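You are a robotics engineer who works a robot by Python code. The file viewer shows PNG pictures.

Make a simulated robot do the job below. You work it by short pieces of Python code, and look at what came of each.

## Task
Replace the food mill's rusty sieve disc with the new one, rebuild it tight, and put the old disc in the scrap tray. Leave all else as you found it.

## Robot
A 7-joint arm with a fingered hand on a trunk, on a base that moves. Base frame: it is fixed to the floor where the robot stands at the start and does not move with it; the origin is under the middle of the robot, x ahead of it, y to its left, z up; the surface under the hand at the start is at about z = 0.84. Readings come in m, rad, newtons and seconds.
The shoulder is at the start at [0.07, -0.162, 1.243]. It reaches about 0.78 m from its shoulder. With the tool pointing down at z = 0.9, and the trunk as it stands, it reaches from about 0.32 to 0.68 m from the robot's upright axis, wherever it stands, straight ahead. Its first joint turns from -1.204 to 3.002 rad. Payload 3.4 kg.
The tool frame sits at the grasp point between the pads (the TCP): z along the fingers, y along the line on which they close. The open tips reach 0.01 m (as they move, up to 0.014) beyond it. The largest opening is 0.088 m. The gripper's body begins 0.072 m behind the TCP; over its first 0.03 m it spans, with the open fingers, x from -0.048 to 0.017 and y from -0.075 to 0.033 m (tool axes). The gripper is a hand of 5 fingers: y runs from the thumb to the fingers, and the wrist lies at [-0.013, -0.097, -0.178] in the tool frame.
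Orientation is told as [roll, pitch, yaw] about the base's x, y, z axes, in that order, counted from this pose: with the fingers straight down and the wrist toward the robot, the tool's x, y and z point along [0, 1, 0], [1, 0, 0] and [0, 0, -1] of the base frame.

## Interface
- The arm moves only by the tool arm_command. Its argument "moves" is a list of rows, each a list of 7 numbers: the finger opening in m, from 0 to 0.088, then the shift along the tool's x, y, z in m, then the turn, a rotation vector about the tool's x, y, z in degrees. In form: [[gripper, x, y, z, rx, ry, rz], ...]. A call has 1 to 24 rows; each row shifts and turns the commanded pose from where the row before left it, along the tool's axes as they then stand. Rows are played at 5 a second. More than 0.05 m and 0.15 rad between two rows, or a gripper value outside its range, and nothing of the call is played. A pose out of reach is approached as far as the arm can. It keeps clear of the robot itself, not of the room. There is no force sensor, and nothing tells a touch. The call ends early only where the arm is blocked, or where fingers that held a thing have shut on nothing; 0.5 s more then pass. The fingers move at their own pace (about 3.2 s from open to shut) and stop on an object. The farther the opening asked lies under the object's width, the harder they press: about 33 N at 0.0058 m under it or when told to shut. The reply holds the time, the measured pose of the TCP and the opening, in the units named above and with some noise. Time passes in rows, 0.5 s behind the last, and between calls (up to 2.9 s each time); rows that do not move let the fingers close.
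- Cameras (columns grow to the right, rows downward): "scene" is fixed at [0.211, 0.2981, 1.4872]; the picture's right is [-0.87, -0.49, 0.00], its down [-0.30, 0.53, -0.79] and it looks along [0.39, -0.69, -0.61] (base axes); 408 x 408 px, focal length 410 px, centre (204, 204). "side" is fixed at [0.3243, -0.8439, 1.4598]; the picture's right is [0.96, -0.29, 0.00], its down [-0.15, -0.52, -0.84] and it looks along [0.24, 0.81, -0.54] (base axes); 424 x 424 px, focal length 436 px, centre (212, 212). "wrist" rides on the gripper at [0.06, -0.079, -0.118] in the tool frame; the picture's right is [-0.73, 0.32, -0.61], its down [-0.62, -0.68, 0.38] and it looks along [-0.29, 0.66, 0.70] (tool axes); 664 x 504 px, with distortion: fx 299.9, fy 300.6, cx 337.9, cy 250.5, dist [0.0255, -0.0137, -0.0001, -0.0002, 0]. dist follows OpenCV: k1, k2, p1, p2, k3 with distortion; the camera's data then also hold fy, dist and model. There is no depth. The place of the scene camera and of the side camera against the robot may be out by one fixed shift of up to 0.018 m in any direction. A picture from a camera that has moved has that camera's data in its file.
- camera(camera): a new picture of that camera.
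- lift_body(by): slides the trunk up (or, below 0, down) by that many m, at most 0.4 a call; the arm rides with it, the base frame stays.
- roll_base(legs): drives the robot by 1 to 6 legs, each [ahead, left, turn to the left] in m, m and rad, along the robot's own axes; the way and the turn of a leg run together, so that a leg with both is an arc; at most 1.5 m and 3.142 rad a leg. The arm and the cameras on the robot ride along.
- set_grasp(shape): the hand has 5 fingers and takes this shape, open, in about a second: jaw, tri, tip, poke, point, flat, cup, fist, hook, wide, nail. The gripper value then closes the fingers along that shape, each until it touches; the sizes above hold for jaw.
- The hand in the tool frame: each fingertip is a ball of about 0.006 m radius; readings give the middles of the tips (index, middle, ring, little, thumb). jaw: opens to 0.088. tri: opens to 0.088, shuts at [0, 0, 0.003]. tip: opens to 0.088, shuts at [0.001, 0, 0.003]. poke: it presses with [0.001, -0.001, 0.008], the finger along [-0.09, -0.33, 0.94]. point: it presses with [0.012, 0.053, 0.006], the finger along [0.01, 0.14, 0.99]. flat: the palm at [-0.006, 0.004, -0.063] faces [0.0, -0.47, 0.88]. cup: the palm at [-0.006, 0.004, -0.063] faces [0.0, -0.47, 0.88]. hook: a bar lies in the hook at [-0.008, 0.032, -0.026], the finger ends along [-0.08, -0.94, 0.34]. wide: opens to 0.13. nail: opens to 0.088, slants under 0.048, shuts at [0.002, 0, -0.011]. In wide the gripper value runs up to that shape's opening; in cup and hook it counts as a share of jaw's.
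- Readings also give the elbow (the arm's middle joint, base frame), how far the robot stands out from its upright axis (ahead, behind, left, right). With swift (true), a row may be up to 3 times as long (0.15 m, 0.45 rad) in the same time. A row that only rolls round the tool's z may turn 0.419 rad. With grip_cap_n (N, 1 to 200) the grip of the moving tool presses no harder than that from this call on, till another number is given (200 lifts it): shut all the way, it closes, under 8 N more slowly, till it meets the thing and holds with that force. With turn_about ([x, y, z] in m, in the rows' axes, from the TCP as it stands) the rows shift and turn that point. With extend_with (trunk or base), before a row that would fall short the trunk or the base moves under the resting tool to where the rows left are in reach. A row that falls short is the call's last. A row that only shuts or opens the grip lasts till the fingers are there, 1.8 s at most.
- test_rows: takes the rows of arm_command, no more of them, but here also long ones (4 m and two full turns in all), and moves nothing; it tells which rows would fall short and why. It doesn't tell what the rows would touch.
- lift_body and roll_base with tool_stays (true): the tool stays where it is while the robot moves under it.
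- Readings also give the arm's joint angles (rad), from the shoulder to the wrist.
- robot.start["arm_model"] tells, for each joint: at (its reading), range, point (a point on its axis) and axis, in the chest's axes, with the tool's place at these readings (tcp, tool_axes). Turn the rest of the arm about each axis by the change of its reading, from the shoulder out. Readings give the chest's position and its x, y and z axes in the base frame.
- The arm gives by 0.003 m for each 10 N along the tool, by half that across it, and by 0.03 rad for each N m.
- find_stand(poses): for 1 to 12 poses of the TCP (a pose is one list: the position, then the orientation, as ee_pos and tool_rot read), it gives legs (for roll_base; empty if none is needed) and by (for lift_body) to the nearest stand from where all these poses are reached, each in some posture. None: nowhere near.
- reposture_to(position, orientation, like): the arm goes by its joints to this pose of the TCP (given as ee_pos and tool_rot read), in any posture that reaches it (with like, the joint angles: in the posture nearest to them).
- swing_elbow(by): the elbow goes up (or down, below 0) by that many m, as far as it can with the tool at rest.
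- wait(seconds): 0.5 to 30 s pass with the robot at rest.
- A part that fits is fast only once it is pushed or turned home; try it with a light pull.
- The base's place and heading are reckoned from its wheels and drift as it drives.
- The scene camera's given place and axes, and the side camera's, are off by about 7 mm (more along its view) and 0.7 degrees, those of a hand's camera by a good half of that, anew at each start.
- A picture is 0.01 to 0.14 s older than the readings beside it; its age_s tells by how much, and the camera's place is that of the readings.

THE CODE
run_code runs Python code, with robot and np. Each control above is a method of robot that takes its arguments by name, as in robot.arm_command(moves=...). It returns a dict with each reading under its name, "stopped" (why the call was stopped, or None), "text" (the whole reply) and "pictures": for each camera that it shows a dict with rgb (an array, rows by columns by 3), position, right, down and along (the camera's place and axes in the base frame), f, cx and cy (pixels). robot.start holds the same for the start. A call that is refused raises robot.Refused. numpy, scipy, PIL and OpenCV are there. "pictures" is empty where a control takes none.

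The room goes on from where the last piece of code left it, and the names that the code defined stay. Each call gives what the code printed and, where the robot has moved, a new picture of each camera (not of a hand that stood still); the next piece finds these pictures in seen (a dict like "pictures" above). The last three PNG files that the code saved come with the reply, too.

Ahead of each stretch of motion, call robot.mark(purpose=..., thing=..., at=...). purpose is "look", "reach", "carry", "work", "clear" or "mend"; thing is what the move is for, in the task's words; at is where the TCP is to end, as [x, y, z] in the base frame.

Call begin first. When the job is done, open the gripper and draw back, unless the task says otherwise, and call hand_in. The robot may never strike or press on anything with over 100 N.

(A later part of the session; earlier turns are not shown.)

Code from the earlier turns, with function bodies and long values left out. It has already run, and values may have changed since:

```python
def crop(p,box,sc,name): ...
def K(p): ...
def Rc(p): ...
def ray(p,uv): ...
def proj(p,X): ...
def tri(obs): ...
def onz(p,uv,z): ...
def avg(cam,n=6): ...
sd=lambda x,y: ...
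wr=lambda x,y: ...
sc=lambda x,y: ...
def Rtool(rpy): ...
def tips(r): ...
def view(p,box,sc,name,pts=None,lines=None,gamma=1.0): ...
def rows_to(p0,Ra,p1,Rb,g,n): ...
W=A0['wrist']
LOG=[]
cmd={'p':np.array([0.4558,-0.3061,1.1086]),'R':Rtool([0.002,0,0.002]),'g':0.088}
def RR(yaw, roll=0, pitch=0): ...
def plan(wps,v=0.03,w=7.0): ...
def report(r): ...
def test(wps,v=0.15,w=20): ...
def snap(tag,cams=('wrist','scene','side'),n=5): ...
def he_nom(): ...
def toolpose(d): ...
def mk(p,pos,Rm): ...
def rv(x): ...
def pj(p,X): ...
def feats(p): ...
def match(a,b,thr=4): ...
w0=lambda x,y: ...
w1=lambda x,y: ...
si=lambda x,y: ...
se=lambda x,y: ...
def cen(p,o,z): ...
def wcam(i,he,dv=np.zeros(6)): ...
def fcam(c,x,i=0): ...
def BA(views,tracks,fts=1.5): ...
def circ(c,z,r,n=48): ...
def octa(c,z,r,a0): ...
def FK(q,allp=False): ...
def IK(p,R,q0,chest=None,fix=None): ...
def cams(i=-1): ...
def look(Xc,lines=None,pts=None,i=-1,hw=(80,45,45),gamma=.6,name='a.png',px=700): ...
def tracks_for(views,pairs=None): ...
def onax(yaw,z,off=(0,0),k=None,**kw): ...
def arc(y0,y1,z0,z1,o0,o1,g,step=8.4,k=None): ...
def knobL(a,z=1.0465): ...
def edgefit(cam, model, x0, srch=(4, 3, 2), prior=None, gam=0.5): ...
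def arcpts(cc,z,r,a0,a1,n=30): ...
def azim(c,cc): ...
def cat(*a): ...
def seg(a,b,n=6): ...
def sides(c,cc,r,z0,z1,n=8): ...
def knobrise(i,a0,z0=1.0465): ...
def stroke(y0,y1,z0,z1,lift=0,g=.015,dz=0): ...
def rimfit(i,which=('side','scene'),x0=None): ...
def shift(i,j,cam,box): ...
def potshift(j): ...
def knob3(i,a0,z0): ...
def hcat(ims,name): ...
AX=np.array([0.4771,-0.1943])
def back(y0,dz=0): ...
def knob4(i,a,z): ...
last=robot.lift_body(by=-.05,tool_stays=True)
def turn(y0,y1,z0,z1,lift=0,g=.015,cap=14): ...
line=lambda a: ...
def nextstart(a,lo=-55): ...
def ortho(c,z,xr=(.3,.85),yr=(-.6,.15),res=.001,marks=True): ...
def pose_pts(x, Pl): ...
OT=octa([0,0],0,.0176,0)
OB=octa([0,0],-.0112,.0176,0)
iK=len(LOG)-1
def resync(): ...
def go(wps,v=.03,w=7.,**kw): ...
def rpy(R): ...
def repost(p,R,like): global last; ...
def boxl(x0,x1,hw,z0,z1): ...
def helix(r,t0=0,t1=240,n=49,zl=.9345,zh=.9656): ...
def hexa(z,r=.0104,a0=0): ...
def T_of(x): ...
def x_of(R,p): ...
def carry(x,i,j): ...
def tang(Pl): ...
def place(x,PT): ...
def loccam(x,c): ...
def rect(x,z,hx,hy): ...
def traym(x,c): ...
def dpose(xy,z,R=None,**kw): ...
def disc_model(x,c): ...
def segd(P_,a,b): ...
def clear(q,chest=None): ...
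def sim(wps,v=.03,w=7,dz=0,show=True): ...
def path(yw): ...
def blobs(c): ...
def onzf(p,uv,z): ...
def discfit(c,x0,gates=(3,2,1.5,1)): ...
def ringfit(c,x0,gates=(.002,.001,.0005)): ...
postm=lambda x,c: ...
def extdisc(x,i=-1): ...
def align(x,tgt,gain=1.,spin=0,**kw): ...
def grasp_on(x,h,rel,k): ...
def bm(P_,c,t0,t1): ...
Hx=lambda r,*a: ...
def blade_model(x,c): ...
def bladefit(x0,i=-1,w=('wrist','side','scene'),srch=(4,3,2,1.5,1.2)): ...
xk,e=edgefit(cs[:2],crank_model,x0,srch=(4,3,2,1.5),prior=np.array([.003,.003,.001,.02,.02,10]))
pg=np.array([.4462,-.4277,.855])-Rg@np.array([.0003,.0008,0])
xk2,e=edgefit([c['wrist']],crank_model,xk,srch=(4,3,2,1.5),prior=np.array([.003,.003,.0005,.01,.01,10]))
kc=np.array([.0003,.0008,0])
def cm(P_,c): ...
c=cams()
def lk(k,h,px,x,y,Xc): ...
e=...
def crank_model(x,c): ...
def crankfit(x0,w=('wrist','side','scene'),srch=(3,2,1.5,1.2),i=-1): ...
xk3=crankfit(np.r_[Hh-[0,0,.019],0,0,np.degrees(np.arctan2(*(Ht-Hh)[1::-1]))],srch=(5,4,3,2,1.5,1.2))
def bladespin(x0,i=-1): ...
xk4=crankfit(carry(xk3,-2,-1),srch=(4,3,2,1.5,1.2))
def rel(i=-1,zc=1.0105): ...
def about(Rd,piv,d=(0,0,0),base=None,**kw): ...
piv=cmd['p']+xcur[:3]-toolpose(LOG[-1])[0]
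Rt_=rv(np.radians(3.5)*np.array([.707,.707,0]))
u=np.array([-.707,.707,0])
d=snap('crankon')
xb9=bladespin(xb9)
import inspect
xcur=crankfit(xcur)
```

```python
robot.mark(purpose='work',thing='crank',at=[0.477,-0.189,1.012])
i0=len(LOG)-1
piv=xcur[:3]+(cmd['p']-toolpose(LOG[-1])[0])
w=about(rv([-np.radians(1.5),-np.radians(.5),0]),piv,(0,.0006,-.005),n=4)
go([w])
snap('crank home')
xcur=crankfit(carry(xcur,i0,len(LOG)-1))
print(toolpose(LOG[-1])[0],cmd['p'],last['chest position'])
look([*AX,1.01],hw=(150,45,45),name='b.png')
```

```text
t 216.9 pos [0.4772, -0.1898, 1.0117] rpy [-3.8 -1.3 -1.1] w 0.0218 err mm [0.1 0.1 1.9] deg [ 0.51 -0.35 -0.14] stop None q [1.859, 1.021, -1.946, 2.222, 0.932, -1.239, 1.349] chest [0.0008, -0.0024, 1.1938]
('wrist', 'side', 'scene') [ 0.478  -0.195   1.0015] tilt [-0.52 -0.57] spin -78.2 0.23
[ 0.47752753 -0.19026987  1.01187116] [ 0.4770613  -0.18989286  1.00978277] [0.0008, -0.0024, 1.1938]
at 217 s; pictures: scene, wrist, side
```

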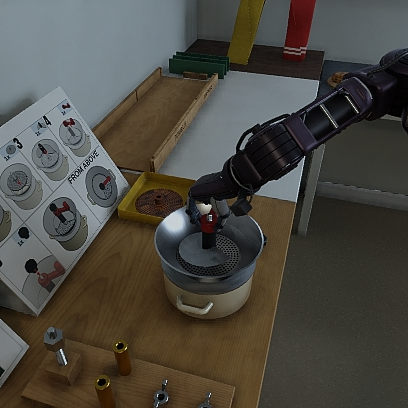

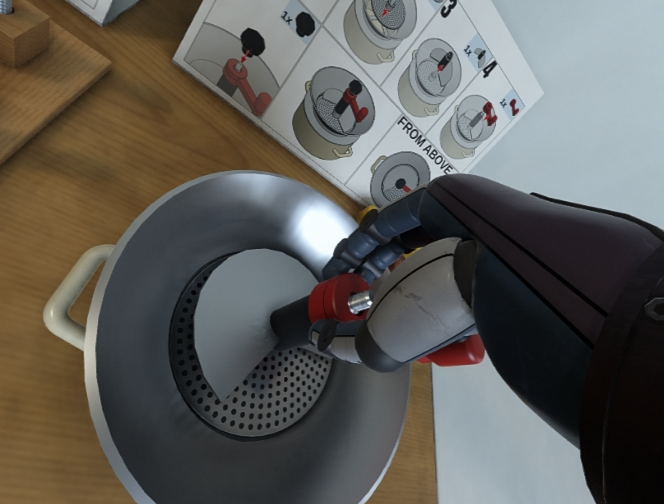

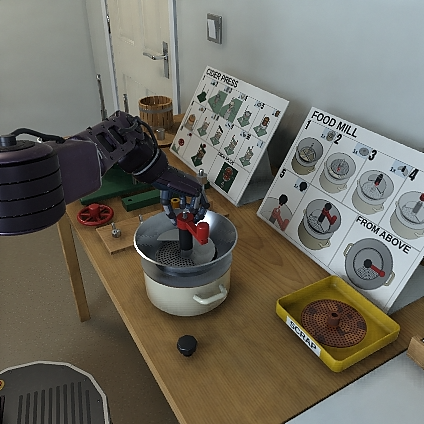

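View /workdir/runs/start0/b.png

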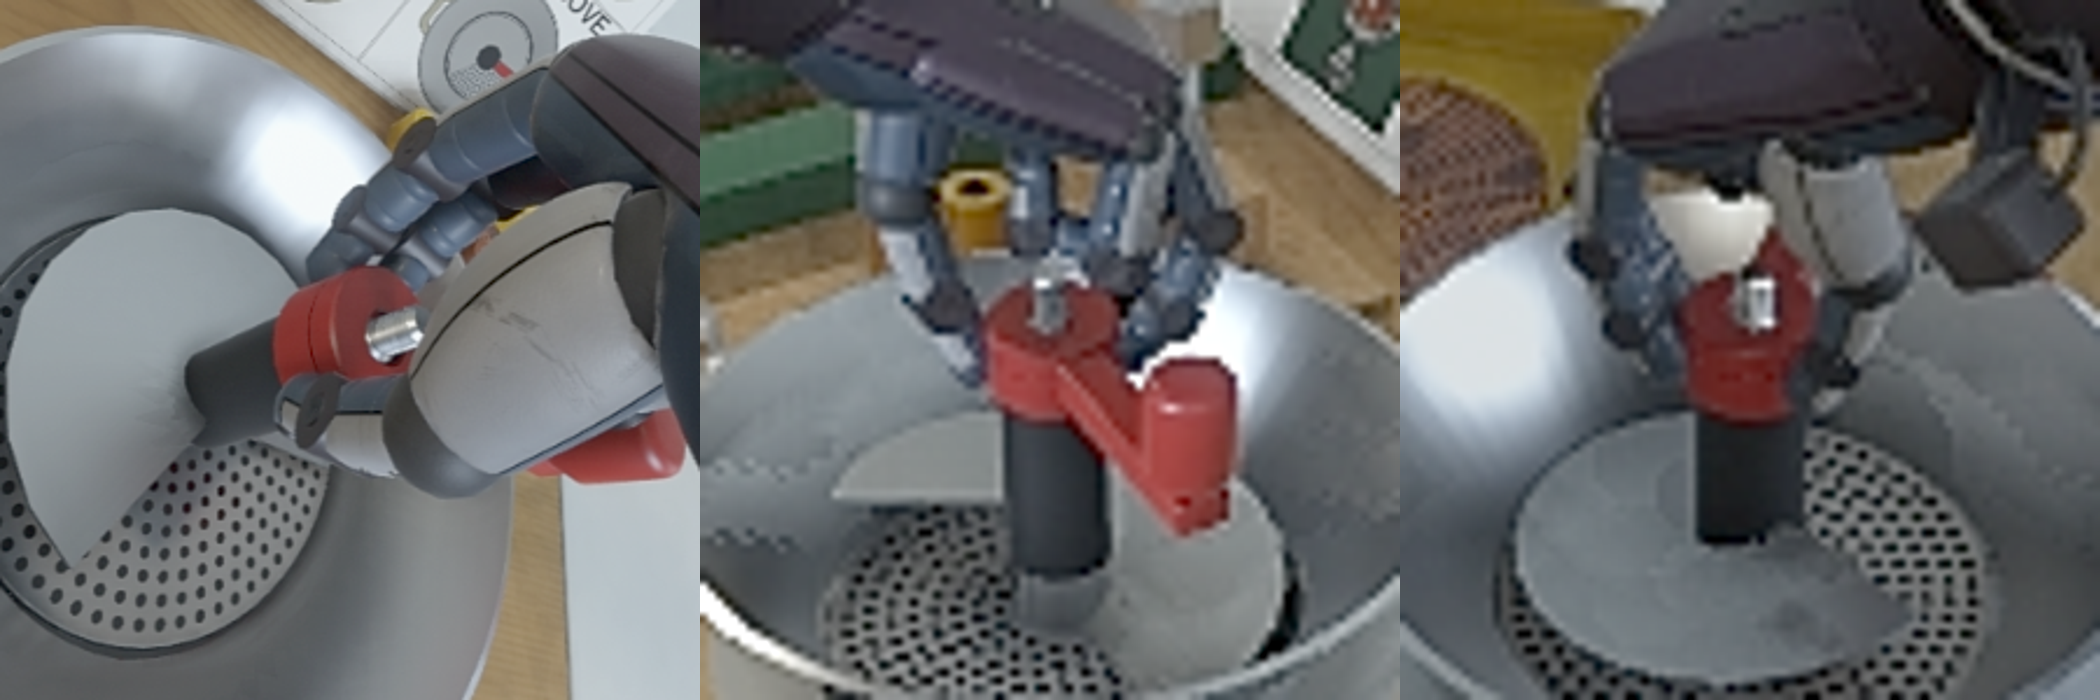

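```python
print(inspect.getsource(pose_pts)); print(OT.round(4), OB.round(4))
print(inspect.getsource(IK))
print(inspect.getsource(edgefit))
print(LOG[iK]['tag'],LOG[iK]['r']['joint angles'],LOG[iK]['r']['ee_pos'],LOG[iK]['r']['chest position'],LOG[iK]['r']['fingertips'])
for i,d in enumerate(LOG[:40]): print(i,d['tag'],d['r']['ee_pos'],np.degrees(d['r']['tool_rot']).round(1),d['r']['width'],d['r']['joint angles'],d['r']['chest position'][2])
K=np.array([.436,-.35,.867])
look(K,lines=[octa(K[:2],.867,.0173,13+22.5)],hw=(0,25,25),name='b.png')
```

```text
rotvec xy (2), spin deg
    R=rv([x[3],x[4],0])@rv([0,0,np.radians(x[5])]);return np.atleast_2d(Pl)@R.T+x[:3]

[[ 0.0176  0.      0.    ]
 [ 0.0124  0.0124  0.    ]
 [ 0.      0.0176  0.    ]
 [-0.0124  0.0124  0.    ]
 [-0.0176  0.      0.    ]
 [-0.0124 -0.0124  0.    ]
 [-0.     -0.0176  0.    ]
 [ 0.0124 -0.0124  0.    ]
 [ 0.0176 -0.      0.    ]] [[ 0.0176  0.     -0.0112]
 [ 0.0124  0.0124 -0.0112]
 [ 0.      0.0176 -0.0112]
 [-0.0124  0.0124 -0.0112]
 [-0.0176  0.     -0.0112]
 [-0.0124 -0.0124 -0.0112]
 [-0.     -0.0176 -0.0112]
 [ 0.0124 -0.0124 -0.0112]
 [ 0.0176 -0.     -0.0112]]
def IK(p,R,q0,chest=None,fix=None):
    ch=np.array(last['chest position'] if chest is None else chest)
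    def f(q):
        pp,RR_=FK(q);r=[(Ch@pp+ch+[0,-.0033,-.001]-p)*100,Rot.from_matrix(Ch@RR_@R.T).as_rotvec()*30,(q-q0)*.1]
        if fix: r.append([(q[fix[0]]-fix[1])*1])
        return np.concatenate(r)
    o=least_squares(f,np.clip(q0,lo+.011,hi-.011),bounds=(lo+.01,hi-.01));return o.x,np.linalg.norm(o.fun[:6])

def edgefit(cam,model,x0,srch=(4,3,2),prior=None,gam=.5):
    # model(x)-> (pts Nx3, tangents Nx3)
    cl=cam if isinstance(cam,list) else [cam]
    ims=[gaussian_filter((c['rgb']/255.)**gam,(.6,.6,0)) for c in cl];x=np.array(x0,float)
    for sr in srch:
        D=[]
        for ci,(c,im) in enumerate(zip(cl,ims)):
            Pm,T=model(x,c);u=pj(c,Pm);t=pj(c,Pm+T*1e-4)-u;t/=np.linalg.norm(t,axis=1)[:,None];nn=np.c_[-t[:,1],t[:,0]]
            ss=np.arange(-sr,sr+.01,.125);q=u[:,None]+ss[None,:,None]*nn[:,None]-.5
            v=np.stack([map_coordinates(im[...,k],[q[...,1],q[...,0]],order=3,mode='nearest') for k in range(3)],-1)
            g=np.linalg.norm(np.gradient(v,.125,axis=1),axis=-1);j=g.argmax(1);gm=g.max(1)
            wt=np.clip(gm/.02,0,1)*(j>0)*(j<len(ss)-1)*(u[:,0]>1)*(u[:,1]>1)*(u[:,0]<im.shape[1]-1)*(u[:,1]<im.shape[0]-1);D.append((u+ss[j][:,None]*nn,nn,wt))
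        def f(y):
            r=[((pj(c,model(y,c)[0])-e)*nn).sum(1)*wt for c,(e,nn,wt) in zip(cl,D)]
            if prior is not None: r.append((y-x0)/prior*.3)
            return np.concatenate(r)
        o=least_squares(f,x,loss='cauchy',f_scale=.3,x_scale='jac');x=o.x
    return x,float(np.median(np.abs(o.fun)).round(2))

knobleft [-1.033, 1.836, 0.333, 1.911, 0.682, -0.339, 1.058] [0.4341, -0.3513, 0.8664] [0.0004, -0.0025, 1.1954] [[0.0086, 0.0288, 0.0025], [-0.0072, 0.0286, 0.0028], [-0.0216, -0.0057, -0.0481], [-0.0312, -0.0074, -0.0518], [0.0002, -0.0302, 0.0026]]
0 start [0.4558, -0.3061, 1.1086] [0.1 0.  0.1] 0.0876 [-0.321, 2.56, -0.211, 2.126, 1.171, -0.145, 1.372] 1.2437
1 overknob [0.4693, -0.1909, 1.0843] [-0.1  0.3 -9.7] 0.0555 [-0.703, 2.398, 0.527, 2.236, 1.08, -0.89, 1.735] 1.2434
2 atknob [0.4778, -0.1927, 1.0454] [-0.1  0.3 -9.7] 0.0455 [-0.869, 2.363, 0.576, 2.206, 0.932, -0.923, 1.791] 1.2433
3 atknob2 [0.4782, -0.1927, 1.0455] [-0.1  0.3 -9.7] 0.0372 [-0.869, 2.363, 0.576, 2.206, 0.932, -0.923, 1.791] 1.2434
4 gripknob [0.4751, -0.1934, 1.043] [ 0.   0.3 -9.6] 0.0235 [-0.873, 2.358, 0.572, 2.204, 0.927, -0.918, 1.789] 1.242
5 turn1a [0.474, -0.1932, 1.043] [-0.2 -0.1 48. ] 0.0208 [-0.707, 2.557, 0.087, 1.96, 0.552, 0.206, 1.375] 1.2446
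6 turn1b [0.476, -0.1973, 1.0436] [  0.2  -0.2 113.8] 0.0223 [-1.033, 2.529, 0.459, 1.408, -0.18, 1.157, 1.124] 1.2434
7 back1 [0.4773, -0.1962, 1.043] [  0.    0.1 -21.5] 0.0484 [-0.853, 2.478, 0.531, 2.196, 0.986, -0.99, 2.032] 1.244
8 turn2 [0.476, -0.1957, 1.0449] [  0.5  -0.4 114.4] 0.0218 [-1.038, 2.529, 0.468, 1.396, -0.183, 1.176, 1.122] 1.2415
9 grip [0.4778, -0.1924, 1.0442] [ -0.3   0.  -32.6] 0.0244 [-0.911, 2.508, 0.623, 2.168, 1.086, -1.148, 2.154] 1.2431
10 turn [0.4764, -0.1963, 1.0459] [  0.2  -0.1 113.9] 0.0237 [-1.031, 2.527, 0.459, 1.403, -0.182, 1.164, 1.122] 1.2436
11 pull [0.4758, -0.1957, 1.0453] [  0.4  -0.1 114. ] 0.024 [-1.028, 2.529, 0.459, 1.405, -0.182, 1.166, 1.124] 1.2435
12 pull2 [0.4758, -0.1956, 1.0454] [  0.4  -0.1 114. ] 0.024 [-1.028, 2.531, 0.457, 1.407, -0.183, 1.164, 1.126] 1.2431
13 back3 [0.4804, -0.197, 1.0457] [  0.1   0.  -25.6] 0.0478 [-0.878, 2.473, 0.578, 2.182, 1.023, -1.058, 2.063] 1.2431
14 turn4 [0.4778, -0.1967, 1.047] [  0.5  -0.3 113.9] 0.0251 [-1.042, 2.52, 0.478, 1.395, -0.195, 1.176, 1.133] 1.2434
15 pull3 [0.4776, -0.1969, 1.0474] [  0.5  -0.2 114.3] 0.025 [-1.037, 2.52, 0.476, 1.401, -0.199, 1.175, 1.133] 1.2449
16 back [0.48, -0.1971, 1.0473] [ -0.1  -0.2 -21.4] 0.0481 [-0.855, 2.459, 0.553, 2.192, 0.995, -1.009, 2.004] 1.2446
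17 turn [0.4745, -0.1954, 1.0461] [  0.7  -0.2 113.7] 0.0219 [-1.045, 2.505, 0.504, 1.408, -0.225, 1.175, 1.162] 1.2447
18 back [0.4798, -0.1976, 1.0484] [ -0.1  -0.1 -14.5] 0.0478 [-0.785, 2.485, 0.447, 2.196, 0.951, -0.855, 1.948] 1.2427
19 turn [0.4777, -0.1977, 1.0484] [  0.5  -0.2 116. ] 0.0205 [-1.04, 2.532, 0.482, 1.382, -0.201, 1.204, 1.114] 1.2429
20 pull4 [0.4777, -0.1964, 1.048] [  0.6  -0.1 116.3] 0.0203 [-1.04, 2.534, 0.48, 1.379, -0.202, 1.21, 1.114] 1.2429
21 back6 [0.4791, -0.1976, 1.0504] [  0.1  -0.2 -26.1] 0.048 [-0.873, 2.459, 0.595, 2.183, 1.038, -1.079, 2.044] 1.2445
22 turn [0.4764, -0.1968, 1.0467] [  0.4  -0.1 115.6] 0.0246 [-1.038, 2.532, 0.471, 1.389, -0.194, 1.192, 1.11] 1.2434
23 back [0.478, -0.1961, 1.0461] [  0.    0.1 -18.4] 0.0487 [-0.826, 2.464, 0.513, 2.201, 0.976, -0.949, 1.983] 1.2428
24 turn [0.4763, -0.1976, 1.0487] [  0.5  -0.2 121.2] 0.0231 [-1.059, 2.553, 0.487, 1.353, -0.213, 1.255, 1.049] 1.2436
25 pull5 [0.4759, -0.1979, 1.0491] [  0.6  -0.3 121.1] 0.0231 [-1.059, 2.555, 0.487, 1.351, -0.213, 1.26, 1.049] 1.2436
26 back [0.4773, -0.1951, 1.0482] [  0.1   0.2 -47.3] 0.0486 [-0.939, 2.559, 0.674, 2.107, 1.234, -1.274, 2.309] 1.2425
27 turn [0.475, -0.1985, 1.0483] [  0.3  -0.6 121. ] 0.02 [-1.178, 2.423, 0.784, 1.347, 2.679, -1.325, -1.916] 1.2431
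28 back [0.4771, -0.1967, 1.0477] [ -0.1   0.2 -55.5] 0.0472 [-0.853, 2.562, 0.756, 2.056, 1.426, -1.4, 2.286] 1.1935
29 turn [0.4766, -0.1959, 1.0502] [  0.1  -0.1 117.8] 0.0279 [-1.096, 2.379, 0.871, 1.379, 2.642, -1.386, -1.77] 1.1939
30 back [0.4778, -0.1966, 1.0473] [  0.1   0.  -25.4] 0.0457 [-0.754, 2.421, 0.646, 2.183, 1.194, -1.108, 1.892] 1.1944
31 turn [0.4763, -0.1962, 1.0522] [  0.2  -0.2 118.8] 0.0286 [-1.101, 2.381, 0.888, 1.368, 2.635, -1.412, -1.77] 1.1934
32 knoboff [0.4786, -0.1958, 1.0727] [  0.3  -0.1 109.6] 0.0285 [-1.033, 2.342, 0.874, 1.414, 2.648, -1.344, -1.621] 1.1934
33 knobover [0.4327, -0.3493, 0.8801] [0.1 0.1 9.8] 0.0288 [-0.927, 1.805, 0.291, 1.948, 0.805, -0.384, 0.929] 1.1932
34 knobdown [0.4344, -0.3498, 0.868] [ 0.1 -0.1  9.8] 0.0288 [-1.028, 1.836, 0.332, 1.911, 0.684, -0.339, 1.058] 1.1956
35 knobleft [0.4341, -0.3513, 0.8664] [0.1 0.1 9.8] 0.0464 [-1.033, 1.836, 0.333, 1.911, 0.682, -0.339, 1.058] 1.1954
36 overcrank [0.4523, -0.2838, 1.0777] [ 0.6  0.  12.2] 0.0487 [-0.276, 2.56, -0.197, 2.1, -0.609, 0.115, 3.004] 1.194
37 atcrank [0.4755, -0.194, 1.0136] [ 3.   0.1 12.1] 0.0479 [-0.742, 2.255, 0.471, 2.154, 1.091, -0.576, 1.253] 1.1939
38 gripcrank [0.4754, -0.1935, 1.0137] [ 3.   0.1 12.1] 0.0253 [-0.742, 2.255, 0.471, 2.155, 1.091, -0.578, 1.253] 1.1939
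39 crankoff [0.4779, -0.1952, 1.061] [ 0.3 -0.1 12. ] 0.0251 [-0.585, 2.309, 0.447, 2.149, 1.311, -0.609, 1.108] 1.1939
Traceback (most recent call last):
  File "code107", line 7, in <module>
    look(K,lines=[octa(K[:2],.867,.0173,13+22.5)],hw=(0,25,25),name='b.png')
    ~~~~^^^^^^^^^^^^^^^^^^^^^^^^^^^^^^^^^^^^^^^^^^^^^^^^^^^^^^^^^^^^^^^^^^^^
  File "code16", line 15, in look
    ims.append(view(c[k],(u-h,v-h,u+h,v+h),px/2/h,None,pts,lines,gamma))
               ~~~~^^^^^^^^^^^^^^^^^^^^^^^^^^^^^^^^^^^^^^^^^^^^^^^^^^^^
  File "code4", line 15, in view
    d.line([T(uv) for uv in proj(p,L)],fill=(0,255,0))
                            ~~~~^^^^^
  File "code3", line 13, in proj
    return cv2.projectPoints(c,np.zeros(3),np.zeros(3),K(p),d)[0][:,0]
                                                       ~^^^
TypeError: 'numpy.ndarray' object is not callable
at 217 s; pictures: none, as the robot has not moved
```

```python
import linecache
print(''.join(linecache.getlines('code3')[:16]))
def K(p): return np.array([[p['f'],0,p['cx']],[0,p.get('fy',p['f']),p['cy']],[0,0,1.]])
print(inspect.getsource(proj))
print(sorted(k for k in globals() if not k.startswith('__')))
```

```text
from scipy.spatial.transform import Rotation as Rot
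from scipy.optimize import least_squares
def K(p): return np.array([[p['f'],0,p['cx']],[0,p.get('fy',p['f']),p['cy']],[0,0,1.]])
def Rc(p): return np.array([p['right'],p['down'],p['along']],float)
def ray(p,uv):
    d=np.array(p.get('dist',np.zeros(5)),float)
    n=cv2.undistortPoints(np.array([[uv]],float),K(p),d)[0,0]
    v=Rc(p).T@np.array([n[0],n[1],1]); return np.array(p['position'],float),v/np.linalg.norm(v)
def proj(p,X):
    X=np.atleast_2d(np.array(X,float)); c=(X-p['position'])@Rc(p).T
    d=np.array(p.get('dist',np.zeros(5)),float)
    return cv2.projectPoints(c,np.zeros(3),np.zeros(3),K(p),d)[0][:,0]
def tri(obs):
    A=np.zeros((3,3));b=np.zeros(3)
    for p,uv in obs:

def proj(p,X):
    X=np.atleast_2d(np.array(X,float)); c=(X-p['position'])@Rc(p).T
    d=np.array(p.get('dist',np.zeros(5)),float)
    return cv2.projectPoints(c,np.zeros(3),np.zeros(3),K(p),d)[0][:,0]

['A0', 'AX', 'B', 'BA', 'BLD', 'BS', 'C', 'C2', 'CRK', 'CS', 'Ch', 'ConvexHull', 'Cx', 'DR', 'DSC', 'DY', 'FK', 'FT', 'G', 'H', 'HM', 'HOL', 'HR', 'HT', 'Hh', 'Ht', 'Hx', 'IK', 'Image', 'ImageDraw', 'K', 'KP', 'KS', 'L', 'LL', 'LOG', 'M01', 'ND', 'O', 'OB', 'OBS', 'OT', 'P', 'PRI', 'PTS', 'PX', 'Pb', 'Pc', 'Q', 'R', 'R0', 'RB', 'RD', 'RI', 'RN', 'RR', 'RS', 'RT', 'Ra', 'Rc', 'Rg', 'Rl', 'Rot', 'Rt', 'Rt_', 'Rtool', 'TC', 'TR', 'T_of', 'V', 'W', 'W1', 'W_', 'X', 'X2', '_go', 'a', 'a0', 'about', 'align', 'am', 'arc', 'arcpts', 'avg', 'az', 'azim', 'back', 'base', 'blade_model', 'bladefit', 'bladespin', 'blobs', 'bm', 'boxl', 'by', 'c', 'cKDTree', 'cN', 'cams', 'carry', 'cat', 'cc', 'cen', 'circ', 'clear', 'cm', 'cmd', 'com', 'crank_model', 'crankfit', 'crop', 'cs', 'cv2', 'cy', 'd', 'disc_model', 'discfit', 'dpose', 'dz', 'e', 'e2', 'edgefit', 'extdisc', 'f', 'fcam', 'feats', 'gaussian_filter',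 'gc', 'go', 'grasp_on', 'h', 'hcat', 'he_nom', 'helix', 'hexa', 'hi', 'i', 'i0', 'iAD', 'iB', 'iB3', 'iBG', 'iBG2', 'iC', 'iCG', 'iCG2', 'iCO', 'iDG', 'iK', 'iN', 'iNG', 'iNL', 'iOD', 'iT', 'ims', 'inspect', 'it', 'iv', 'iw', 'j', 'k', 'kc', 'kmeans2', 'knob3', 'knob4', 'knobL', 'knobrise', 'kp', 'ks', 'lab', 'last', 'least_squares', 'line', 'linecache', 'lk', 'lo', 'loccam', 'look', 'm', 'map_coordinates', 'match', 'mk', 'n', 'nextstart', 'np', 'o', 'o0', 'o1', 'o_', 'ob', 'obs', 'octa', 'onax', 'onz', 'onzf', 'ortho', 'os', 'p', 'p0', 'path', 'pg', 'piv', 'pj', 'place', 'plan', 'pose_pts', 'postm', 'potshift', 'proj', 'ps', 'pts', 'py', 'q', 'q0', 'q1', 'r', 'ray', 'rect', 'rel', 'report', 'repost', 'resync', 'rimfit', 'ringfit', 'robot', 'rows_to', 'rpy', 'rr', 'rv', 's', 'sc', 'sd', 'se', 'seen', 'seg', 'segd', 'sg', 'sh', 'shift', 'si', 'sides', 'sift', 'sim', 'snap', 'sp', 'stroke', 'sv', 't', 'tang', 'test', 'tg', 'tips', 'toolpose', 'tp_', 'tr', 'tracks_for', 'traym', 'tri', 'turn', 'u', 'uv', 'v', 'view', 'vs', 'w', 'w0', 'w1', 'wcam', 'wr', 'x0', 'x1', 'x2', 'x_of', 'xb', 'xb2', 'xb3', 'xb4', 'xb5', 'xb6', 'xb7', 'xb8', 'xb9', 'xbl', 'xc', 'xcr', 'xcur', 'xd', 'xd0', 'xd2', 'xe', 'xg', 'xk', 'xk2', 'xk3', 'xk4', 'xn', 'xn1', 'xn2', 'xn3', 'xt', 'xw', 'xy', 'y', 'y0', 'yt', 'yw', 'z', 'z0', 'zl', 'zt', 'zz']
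at 217 s; pictures: none, as the robot has not moved
```

```python
print(xk,xk2,xk3,xk4)
KN=np.array([.436,-.35,.867])
look(KN,lines=[octa(KN[:2],.867,.0173,13+22.5)],hw=(0,25,0),name='b.png')
look(KN,lines=[octa(KN[:2],.867,.0173,13+22.5)],hw=(90,25,0),i=iK,name='c.png')
for y in (118,100,90,-55,-90,-120):
    print(y);test([dict(d=[0,0,.04],n=1),onax(y,1.05)])
```

```text
[  0.44660063  -0.42719198   0.84161177   0.03684247  -0.02383872
 -76.42726664] [  0.44575752  -0.42565741   0.84249945   0.05046419  -0.04866942
 -75.87116843] [  0.47617991  -0.19870439   1.04455985   0.07468027   0.01775874
 -64.91443873] [  0.4769139   -0.19386562   1.02538378  -0.01970397   0.01891085
 -78.33045231]
118
every row is in reach
100
every row is in reach
90
every row is in reach
-55
every row is in reach
-90
every row is in reach
-120
would fall short: row 6, 7 (row 6: joint 3, 6 at its end (1 is at the shoulder); short by 0.002 m and 0.209 rad; the last pose is in reach with the trunk moved by 0.15 m; with extend_with the robot looks for a place from which the rows are in reach)
at 217 s; pictures: scene, wrist, side, b.png, c.png
```

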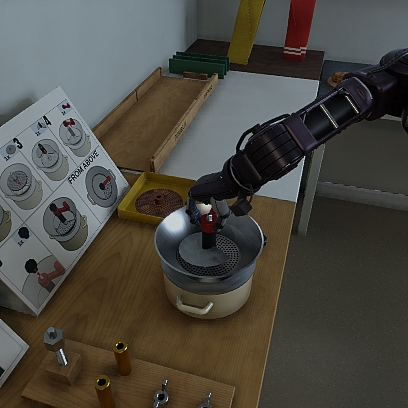

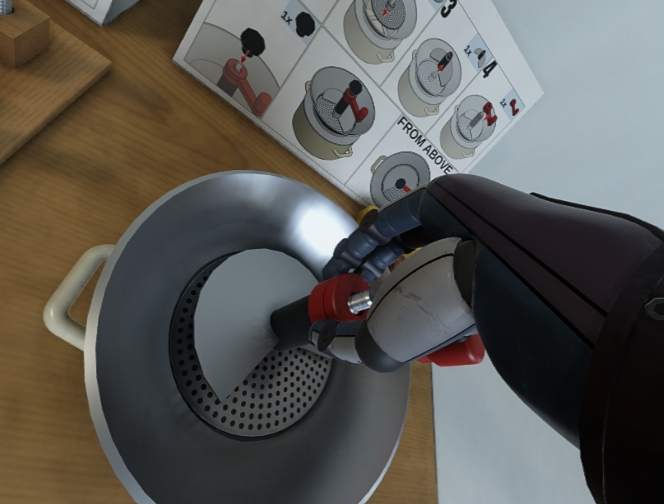

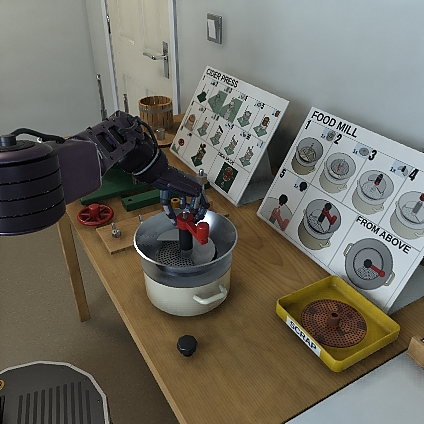

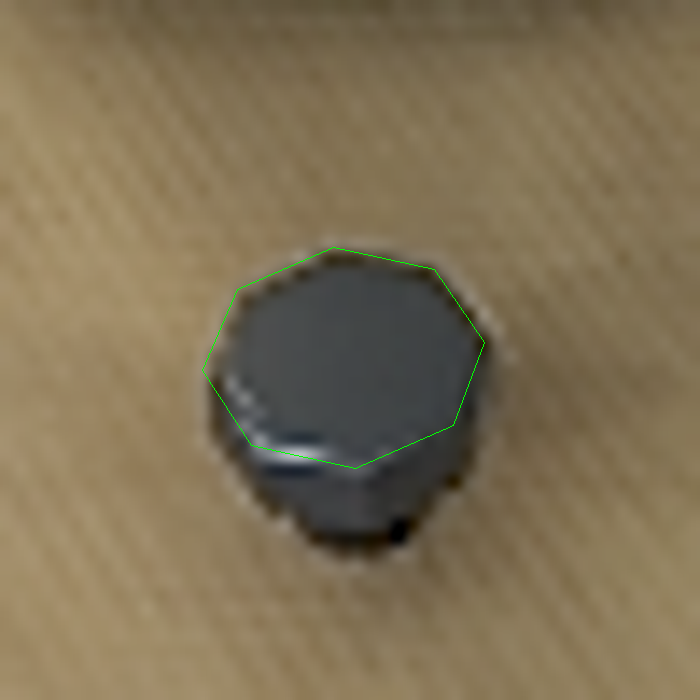

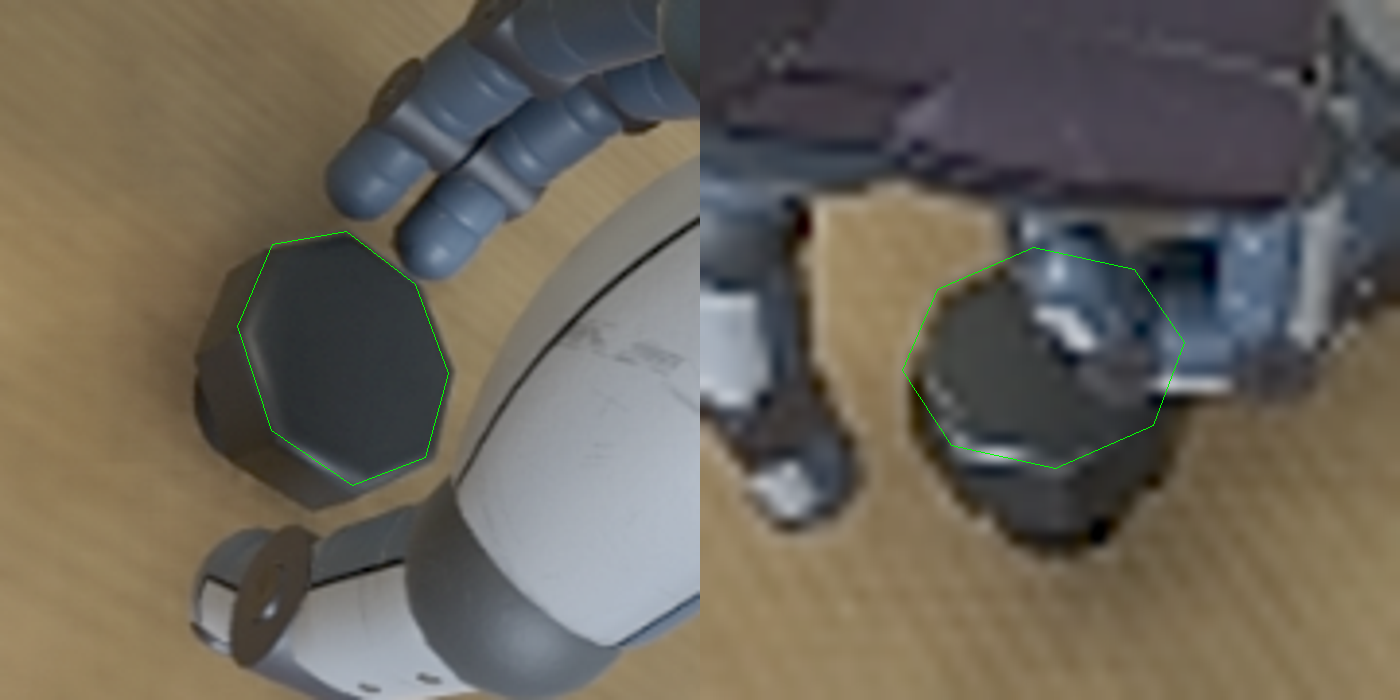

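```python
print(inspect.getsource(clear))
def knob_model(x,c):
    lc=loccam(x,c);az=azim(lc,[0,0])
    ks=[k for k in range(8) if np.cos(np.radians(45*k+22.5-az))<-.05]
    kb=[k for k in range(8) if np.cos(np.radians(45*k+22.5-az))>.3]
    return place(x,cat(*([seg(OT[k],OT[k+1]) for k in ks]+[seg(OB[k],OB[k+1]) for k in kb])))
c=cams(iK);xkn,e=edgefit([c['wrist'],cams(-1)['side']],knob_model,[.436,-.35,.867,0,0,35.5],prior=np.array([.004,.004,.001,.005,.005,20]),srch=(4,3,2,1.5));print(xkn,e)
yk=xkn[5]-22.5
pg=xkn[:3]+[0,0,-.003]-RR(yk)@kc
W=[dict(g=.047,n=1),dict(d=[0,0,.035],n=2),dict(p=[.468,-.215,1.072],R=RR(3),n=1),dict(p=[.445,-.29,1.075],R=RR(8),n=2),dict(p=[.432,-.345,1.045],R=RR(yk),g=.052,n=2),dict(p=[.430,-.358,.97],n=2),dict(p=pg+[0,0,.03],n=3)]
test(W);_=sim(W)
test(W+[dict(p=pg,n=1),dict(p=[.43,-.355,1.05],n=1),onax(60,1.08,n=1),onax(135,1.06,n=1),onax(20,1.05,n=1),onax(-95,1.05,n=1)])
```

```text
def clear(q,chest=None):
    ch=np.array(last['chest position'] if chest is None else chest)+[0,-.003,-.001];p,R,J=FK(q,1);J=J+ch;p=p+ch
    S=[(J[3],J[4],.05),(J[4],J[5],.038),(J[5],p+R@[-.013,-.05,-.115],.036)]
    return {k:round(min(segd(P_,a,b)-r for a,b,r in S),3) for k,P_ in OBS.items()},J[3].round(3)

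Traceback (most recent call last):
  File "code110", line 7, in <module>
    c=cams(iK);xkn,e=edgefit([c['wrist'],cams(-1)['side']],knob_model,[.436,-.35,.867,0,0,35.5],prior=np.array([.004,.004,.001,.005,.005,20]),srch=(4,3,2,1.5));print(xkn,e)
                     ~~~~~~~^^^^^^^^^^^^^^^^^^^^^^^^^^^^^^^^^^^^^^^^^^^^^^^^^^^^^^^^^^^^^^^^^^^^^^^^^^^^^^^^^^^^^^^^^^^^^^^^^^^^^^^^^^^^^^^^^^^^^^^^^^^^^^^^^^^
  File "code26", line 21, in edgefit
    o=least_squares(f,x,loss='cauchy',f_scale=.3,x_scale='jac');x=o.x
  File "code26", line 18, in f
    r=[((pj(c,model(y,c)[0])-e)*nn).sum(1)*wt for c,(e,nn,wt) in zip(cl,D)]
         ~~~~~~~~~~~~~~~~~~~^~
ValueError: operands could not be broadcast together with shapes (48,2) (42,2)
at 217 s; pictures: none, as the robot has not moved
```

```python
def knobfit(x0,cl,prior=(.004,.004,.001,.005,.005,20),srch=(4,3,2,1.5)):
    x0=np.array(x0,float)
    def mdl(x,c):
        lc=loccam(x0,c);az=azim(lc,[0,0])
        ks=[k for k in range(8) if np.cos(np.radians(45*k+22.5-az))<.05]
        kb=[k for k in range(8) if np.cos(np.radians(45*k+22.5-az))>.3]
        return place(x,cat(*([seg(OT[k],OT[k+1]) for k in ks]+[seg(OB[k],OB[k+1]) for k in kb])))
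    x,e=edgefit(cl,mdl,x0,prior=np.array(prior),srch=srch);print('knob',x[:3].round(4),'tilt',np.degrees(x[3:5]).round(1),'spin',x[5].round(1),e);return x
xkn=knobfit([.436,-.35,.867,0,0,35.5],[cams(iK)['wrist'],cams(-1)['side']])
yk=xkn[5]-22.5
pg=xkn[:3]+[0,0,-.003]-RR(yk)@kc
W=[dict(g=.047,n=1),dict(d=[0,0,.035],n=2),dict(p=[.468,-.215,1.072],R=RR(3),n=1),dict(p=[.445,-.29,1.075],R=RR(8),n=2),dict(p=[.432,-.345,1.045],R=RR(yk),g=.052,n=2),dict(p=[.430,-.358,.97],n=2),dict(p=pg+[0,0,.03],n=3)]
test(W);_=sim(W)
test(W+[dict(p=pg,n=1),dict(p=[.43,-.355,1.05],n=1),onax(60,1.08,n=1),onax(135,1.06,n=1),onax(20,1.05,n=1),onax(-95,1.05,n=1)])
```

```text
knob [ 0.4359 -0.3509  0.8669] tilt [-0.1 -1.6] spin 37.0 0.2
every row is in reach
[ 0.477 -0.19   1.01 ] [ 1.86  1.01 -1.95  2.22  0.94 -1.24  1.35] 0.0 {'rim': np.float64(0.116), 'post': np.float64(0.07), 'bolt': np.float64(0.317), 'blade': np.float64(0.285)} [ 0.252 -0.413  1.237]
[ 0.477 -0.19   1.027] [ 1.9   1.01 -1.93  2.22  0.99 -1.26  1.32] 0.0 {'rim': np.float64(0.133), 'post': np.float64(0.085), 'bolt': np.float64(0.325), 'blade': np.float64(0.296)} [ 0.249 -0.413  1.244]
[ 0.477 -0.19   1.045] [ 1.94  1.02 -1.91  2.21  1.05 -1.28  1.29] 0.0 {'rim': np.float64(0.15), 'post': np.float64(0.101), 'bolt': np.float64(0.335), 'blade': np.float64(0.309)} [ 0.247 -0.413  1.252]
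[ 0.468 -0.215  1.072] [ 2.    1.16 -1.86  2.19  1.22 -1.2   1.06] 0.0 {'rim': np.float64(0.174), 'post': np.float64(0.133), 'bolt': np.float64(0.379), 'blade': np.float64(0.31)} [ 0.208 -0.437  1.248]
[ 0.456 -0.252  1.074] [ 2.02  1.3  -1.86  2.18  1.28 -1.17  0.86] 0.0 {'rim': np.float64(0.173), 'post': np.float64(0.151), 'bolt': np.float64(0.413), 'blade': np.float64(0.297)} [ 0.172 -0.455  1.234]
[ 0.445 -0.29   1.075] [ 2.04  1.42 -1.85  2.15  1.35 -1.15  0.64] 0.0 {'rim': np.float64(0.179), 'post': np.float64(0.175), 'bolt': np.float64(0.448), 'blade': np.float64(0.288)} [ 0.138 -0.466  1.219]
[ 0.438 -0.318  1.06 ] [ 2.02  1.51 -1.87  2.11  1.4  -1.09  0.45] 0.0 {'rim': np.float64(0.172), 'post': np.float64(0.185), 'bolt': np.float64(0.468), 'blade': np.float64(0.27)} [ 0.116 -0.471  1.206]
[ 0.432 -0.345  1.045] [ 2.    1.58 -1.89  2.04  1.47 -1.04  0.25] 0.0 {'rim': np.float64(0.17), 'post': np.float64(0.199), 'bolt': np.float64(0.488), 'blade': np.float64(0.255)} [ 0.097 -0.474  1.196]
[ 0.431 -0.352  1.008] [ 1.93  1.59 -1.95  2.04  1.41 -0.92  0.24] 0.0 {'rim': np.float64(0.142), 'post': np.float64(0.187), 'bolt': np.float64(0.481), 'blade': np.float64(0.224)} [ 0.092 -0.474  1.191]
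[ 0.43  -0.358  0.97 ] [ 1.87  1.59 -2.02  2.01  1.36 -0.8   0.24] 0.0 {'rim': np.float64(0.118), 'post': np.float64(0.181), 'bolt': np.float64(0.477), 'blade': np.float64(0.195)} [ 0.092 -0.474  1.187]
[ 0.432 -0.356  0.945] [ 1.82  1.56 -2.07  1.99  1.3  -0.71  0.28] 0.0 {'rim': np.float64(0.1), 'post': np.float64(0.173), 'bolt': np.float64(0.468), 'blade': np.float64(0.176)} [ 0.1   -0.474  1.187]
[ 0.433 -0.354  0.919] [ 1.76  1.53 -2.12  1.96  1.23 -0.61  0.34] 0.0 {'rim': np.float64(0.084), 'post': np.float64(0.169), 'bolt': np.float64(0.461), 'blade': np.float64(0.159)} [ 0.11  -0.472  1.186]
[ 0.435 -0.351  0.894] [ 1.7   1.48 -2.15  1.93  1.14 -0.53  0.41] 0.0 {'rim': np.float64(0.072), 'post': np.float64(0.166), 'bolt': np.float64(0.455), 'blade': np.float64(0.144)} [ 0.122 -0.47   1.185]
would fall short: row 17, 19 (row 17: joint 3, 5, 6 at its end (1 is at the shoulder); short by 0.002 m and 0.175 rad; the last pose is in reach with the trunk moved by 0.05 m; with extend_with the robot looks for a place from which the rows are in reach)
at 217 s; pictures: scene, wrist, side
```

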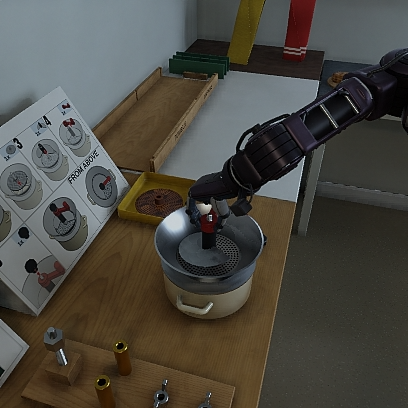

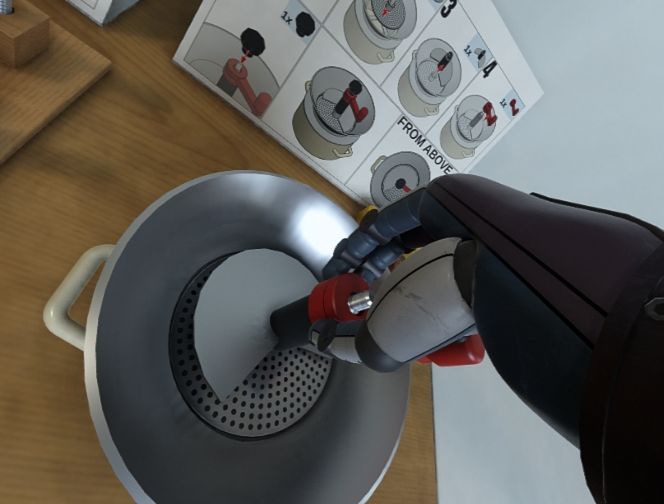

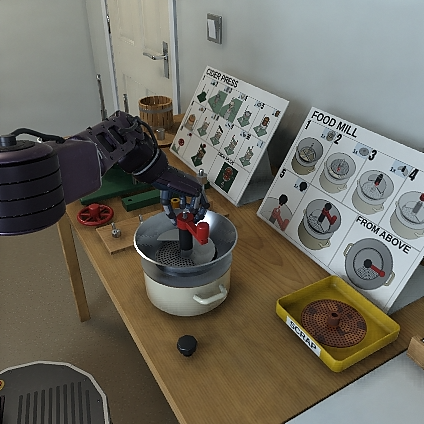

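```python
robot.mark(purpose='clear',thing='crank',at=[0.477,-0.19,1.047])
go([dict(g=.047,d=[0,0,.001],n=1),dict(d=[0,0,.036],n=2)])
robot.mark(purpose='reach',thing='knob',at=[float(a) for a in pg])
go([dict(p=[.466,-.218,1.07],R=RR(3),n=1),dict(p=[.445,-.29,1.07],R=RR(8),n=2),dict(p=[.432,-.345,1.04],R=RR(yk),g=.05,n=2),dict(p=[.430,-.358,.97],n=2),dict(p=pg+[0,0,.018],n=4)])
snap('overknob2');c=cams(-1)
xkn=knobfit(xkn,[c['wrist'],c['side']],prior=(.004,.004,.0003,.001,.001,20))
print(toolpose(LOG[-1])[0],cmd['p'])
look(xkn[:3],lines=[pose_pts(xkn,OT),pose_pts(xkn,OB)],hw=(120,35,0),name='b.png')
xcur=crankfit(xcur,w=('side','scene'))
```

```text
t 218.6 pos [0.4757, -0.1897, 1.0487] rpy [-4.  -1.1 -1.1] w 0.0475 err mm [-1.4  0.2  1.9] deg [ 0.28 -0.17 -0.09] stop None q [2.005, 1.016, -1.974, 2.222, 1.063, -1.253, 1.307] chest [0.0013, -0.0018, 1.1933]
t 221.4 pos [0.4323, -0.351, 0.8818] rpy [ 0.1 -0.1 14.5] w 0.0486 err mm [-2.9  0.4 -0.1] deg [ 0.14 -0.08 -0.01] stop None q [1.646, 1.48, -2.138, 1.92, 1.107, -0.49, 0.438] chest [0.0012, -0.004, 1.1934]
knob [ 0.4362 -0.3507  0.8668] tilt [-0.1 -1.6] spin 37.3 0.13
[ 0.43209651 -0.35186218  0.88245618] [ 0.43523807 -0.35135275  0.88186656]
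('side', 'scene') [ 0.477  -0.1947  1.0063] tilt [6.03 2.46] spin -78.1 0.21
at 221 s; pictures: scene, wrist, side, b.png
```

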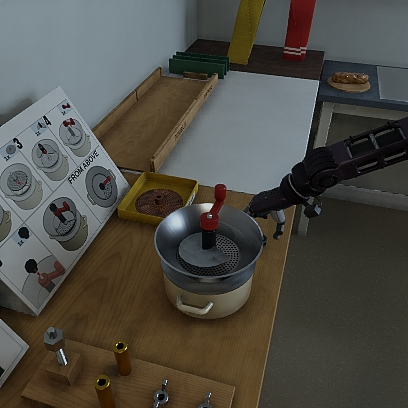

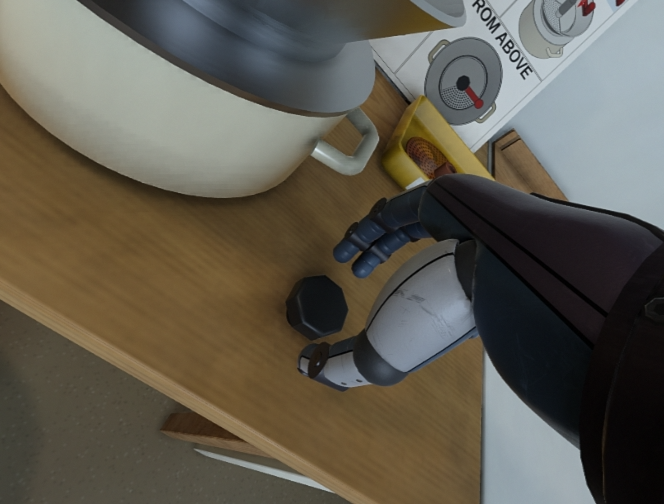

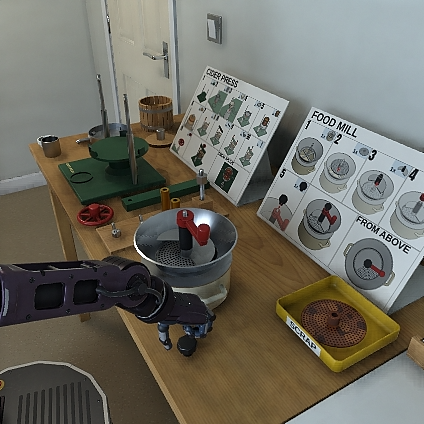

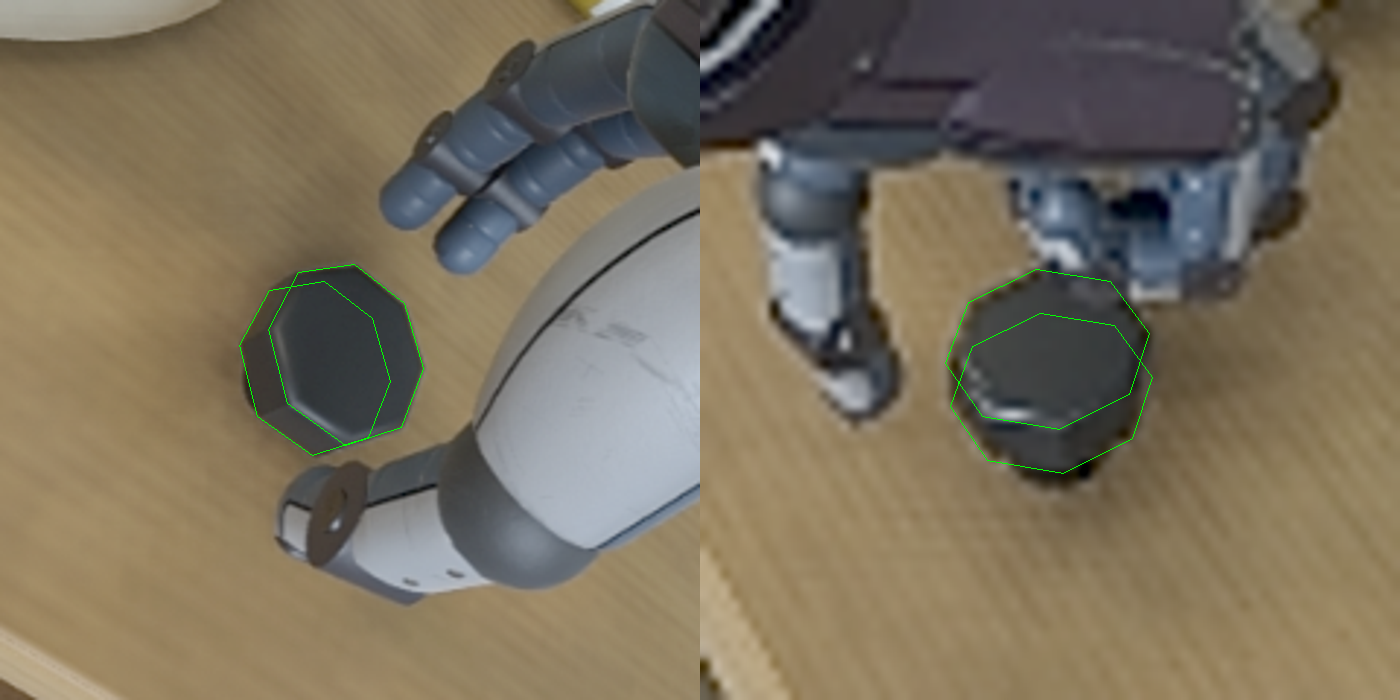

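```python
look([*AX,1.015],hw=(0,30,30),name='b.png')
look([*AX,1.015],hw=(0,30,30),i=iK,name='c.png')
x_=crankfit(np.array([.4771,-.1948,1.002,.07,.017,-77]),w=('side','scene'))
x_=crankfit(np.array([.4771,-.1948,1.002,.07,.017,-77]),w=('side','scene'),i=iK)
```

```text
('side', 'scene') [ 0.4771 -0.1947  1.0065] tilt [6.11 2.53] spin -78.3 0.2
('side', 'scene') [ 0.4776 -0.1944  1.0021] tilt [3.66 1.39] spin -78.1 0.17
at 221 s; pictures: b.png, c.png
```

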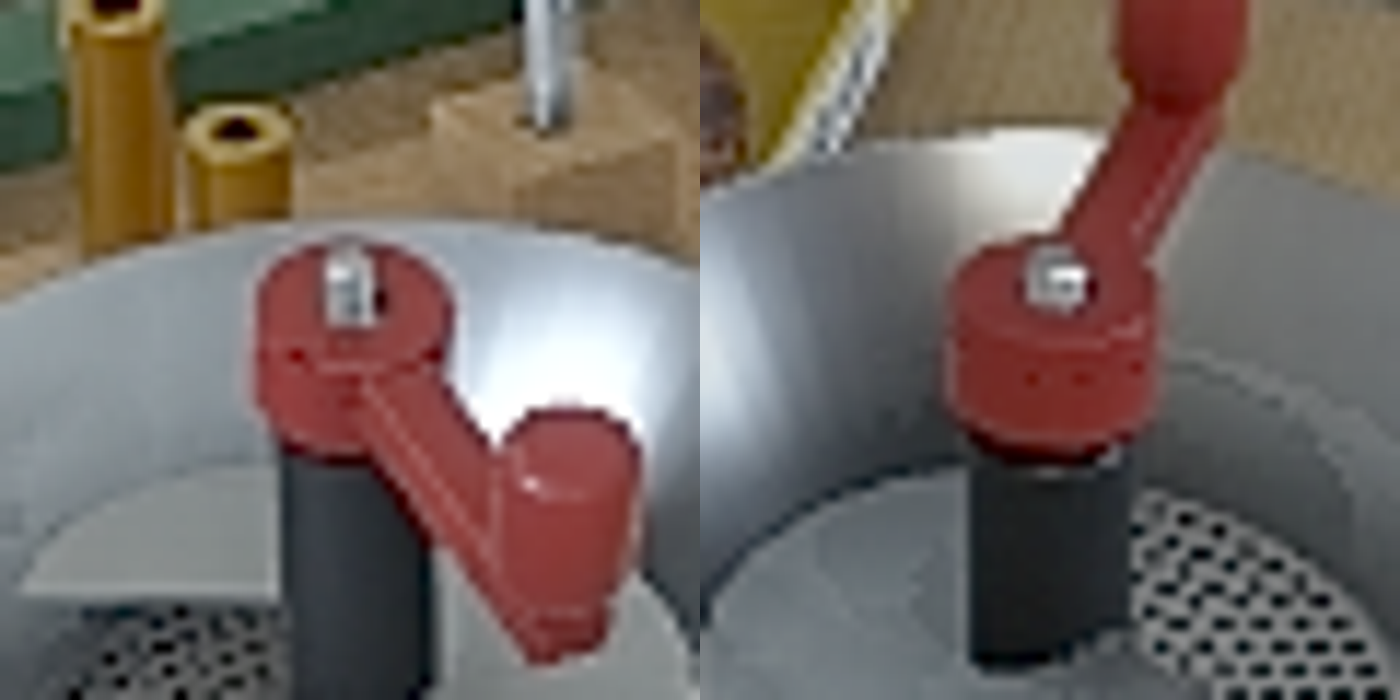

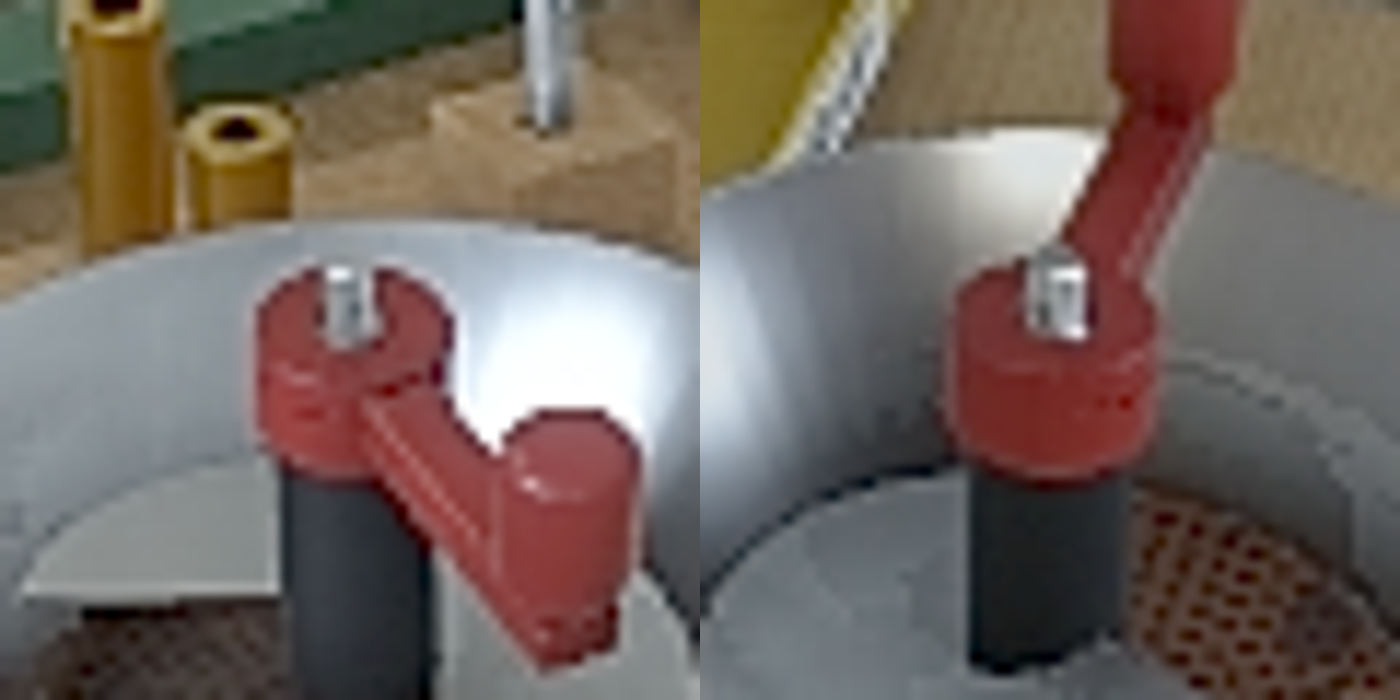

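```python
yk=xkn[5]-22.5
pg=xkn[:3]+[0,0,-.003]-RR(yk)@kc
e=toolpose(LOG[-1])[0]-cmd['p']
go([dict(p=pg-e*.85,R=RR(yk),g=.044,n=2)])
snap('atknob3');c=cams(-1)
xkn=knobfit(xkn,[c['wrist']],prior=(.004,.004,.0001,.001,.001,20))
tp_,Rt_=toolpose(LOG[-1]);print(tp_,pg,'knob in tool',Rt_.T@(xkn[:3]-tp_),last['fingertips'])
look(xkn[:3],lines=[pose_pts(xkn,OT),pose_pts(xkn,OB)],hw=(120,35,0),name='b.png')
```

```text
t 222.9 pos [0.4371, -0.3488, 0.8635] rpy [ 0.3 -0.1 15.1] w 0.043 err mm [-1.1  1.9  0.2] deg [ 0.31 -0.04  0.24] stop None q [1.59, 1.433, -2.149, 1.871, 1.058, -0.424, 0.487] chest [0.0013, -0.004, 1.1934]
knob [ 0.436  -0.3498  0.8667] tilt [-0.  -1.6] spin 38.5 0.12
[ 0.43697605 -0.34958873  0.86351168] [ 0.4354803  -0.35117926  0.86380193] knob in tool [ 0.00003244 -0.00100729 -0.0032259 ] [[0.0075, 0.0282, 0.0026], [-0.008, 0.0284, 0.0024], [-0.0216, -0.0055, -0.0469], [-0.0302, -0.0073, -0.0522], [0.0001, -0.0282, 0.0016]]
at 223 s; pictures: scene, wrist, side, b.png
```

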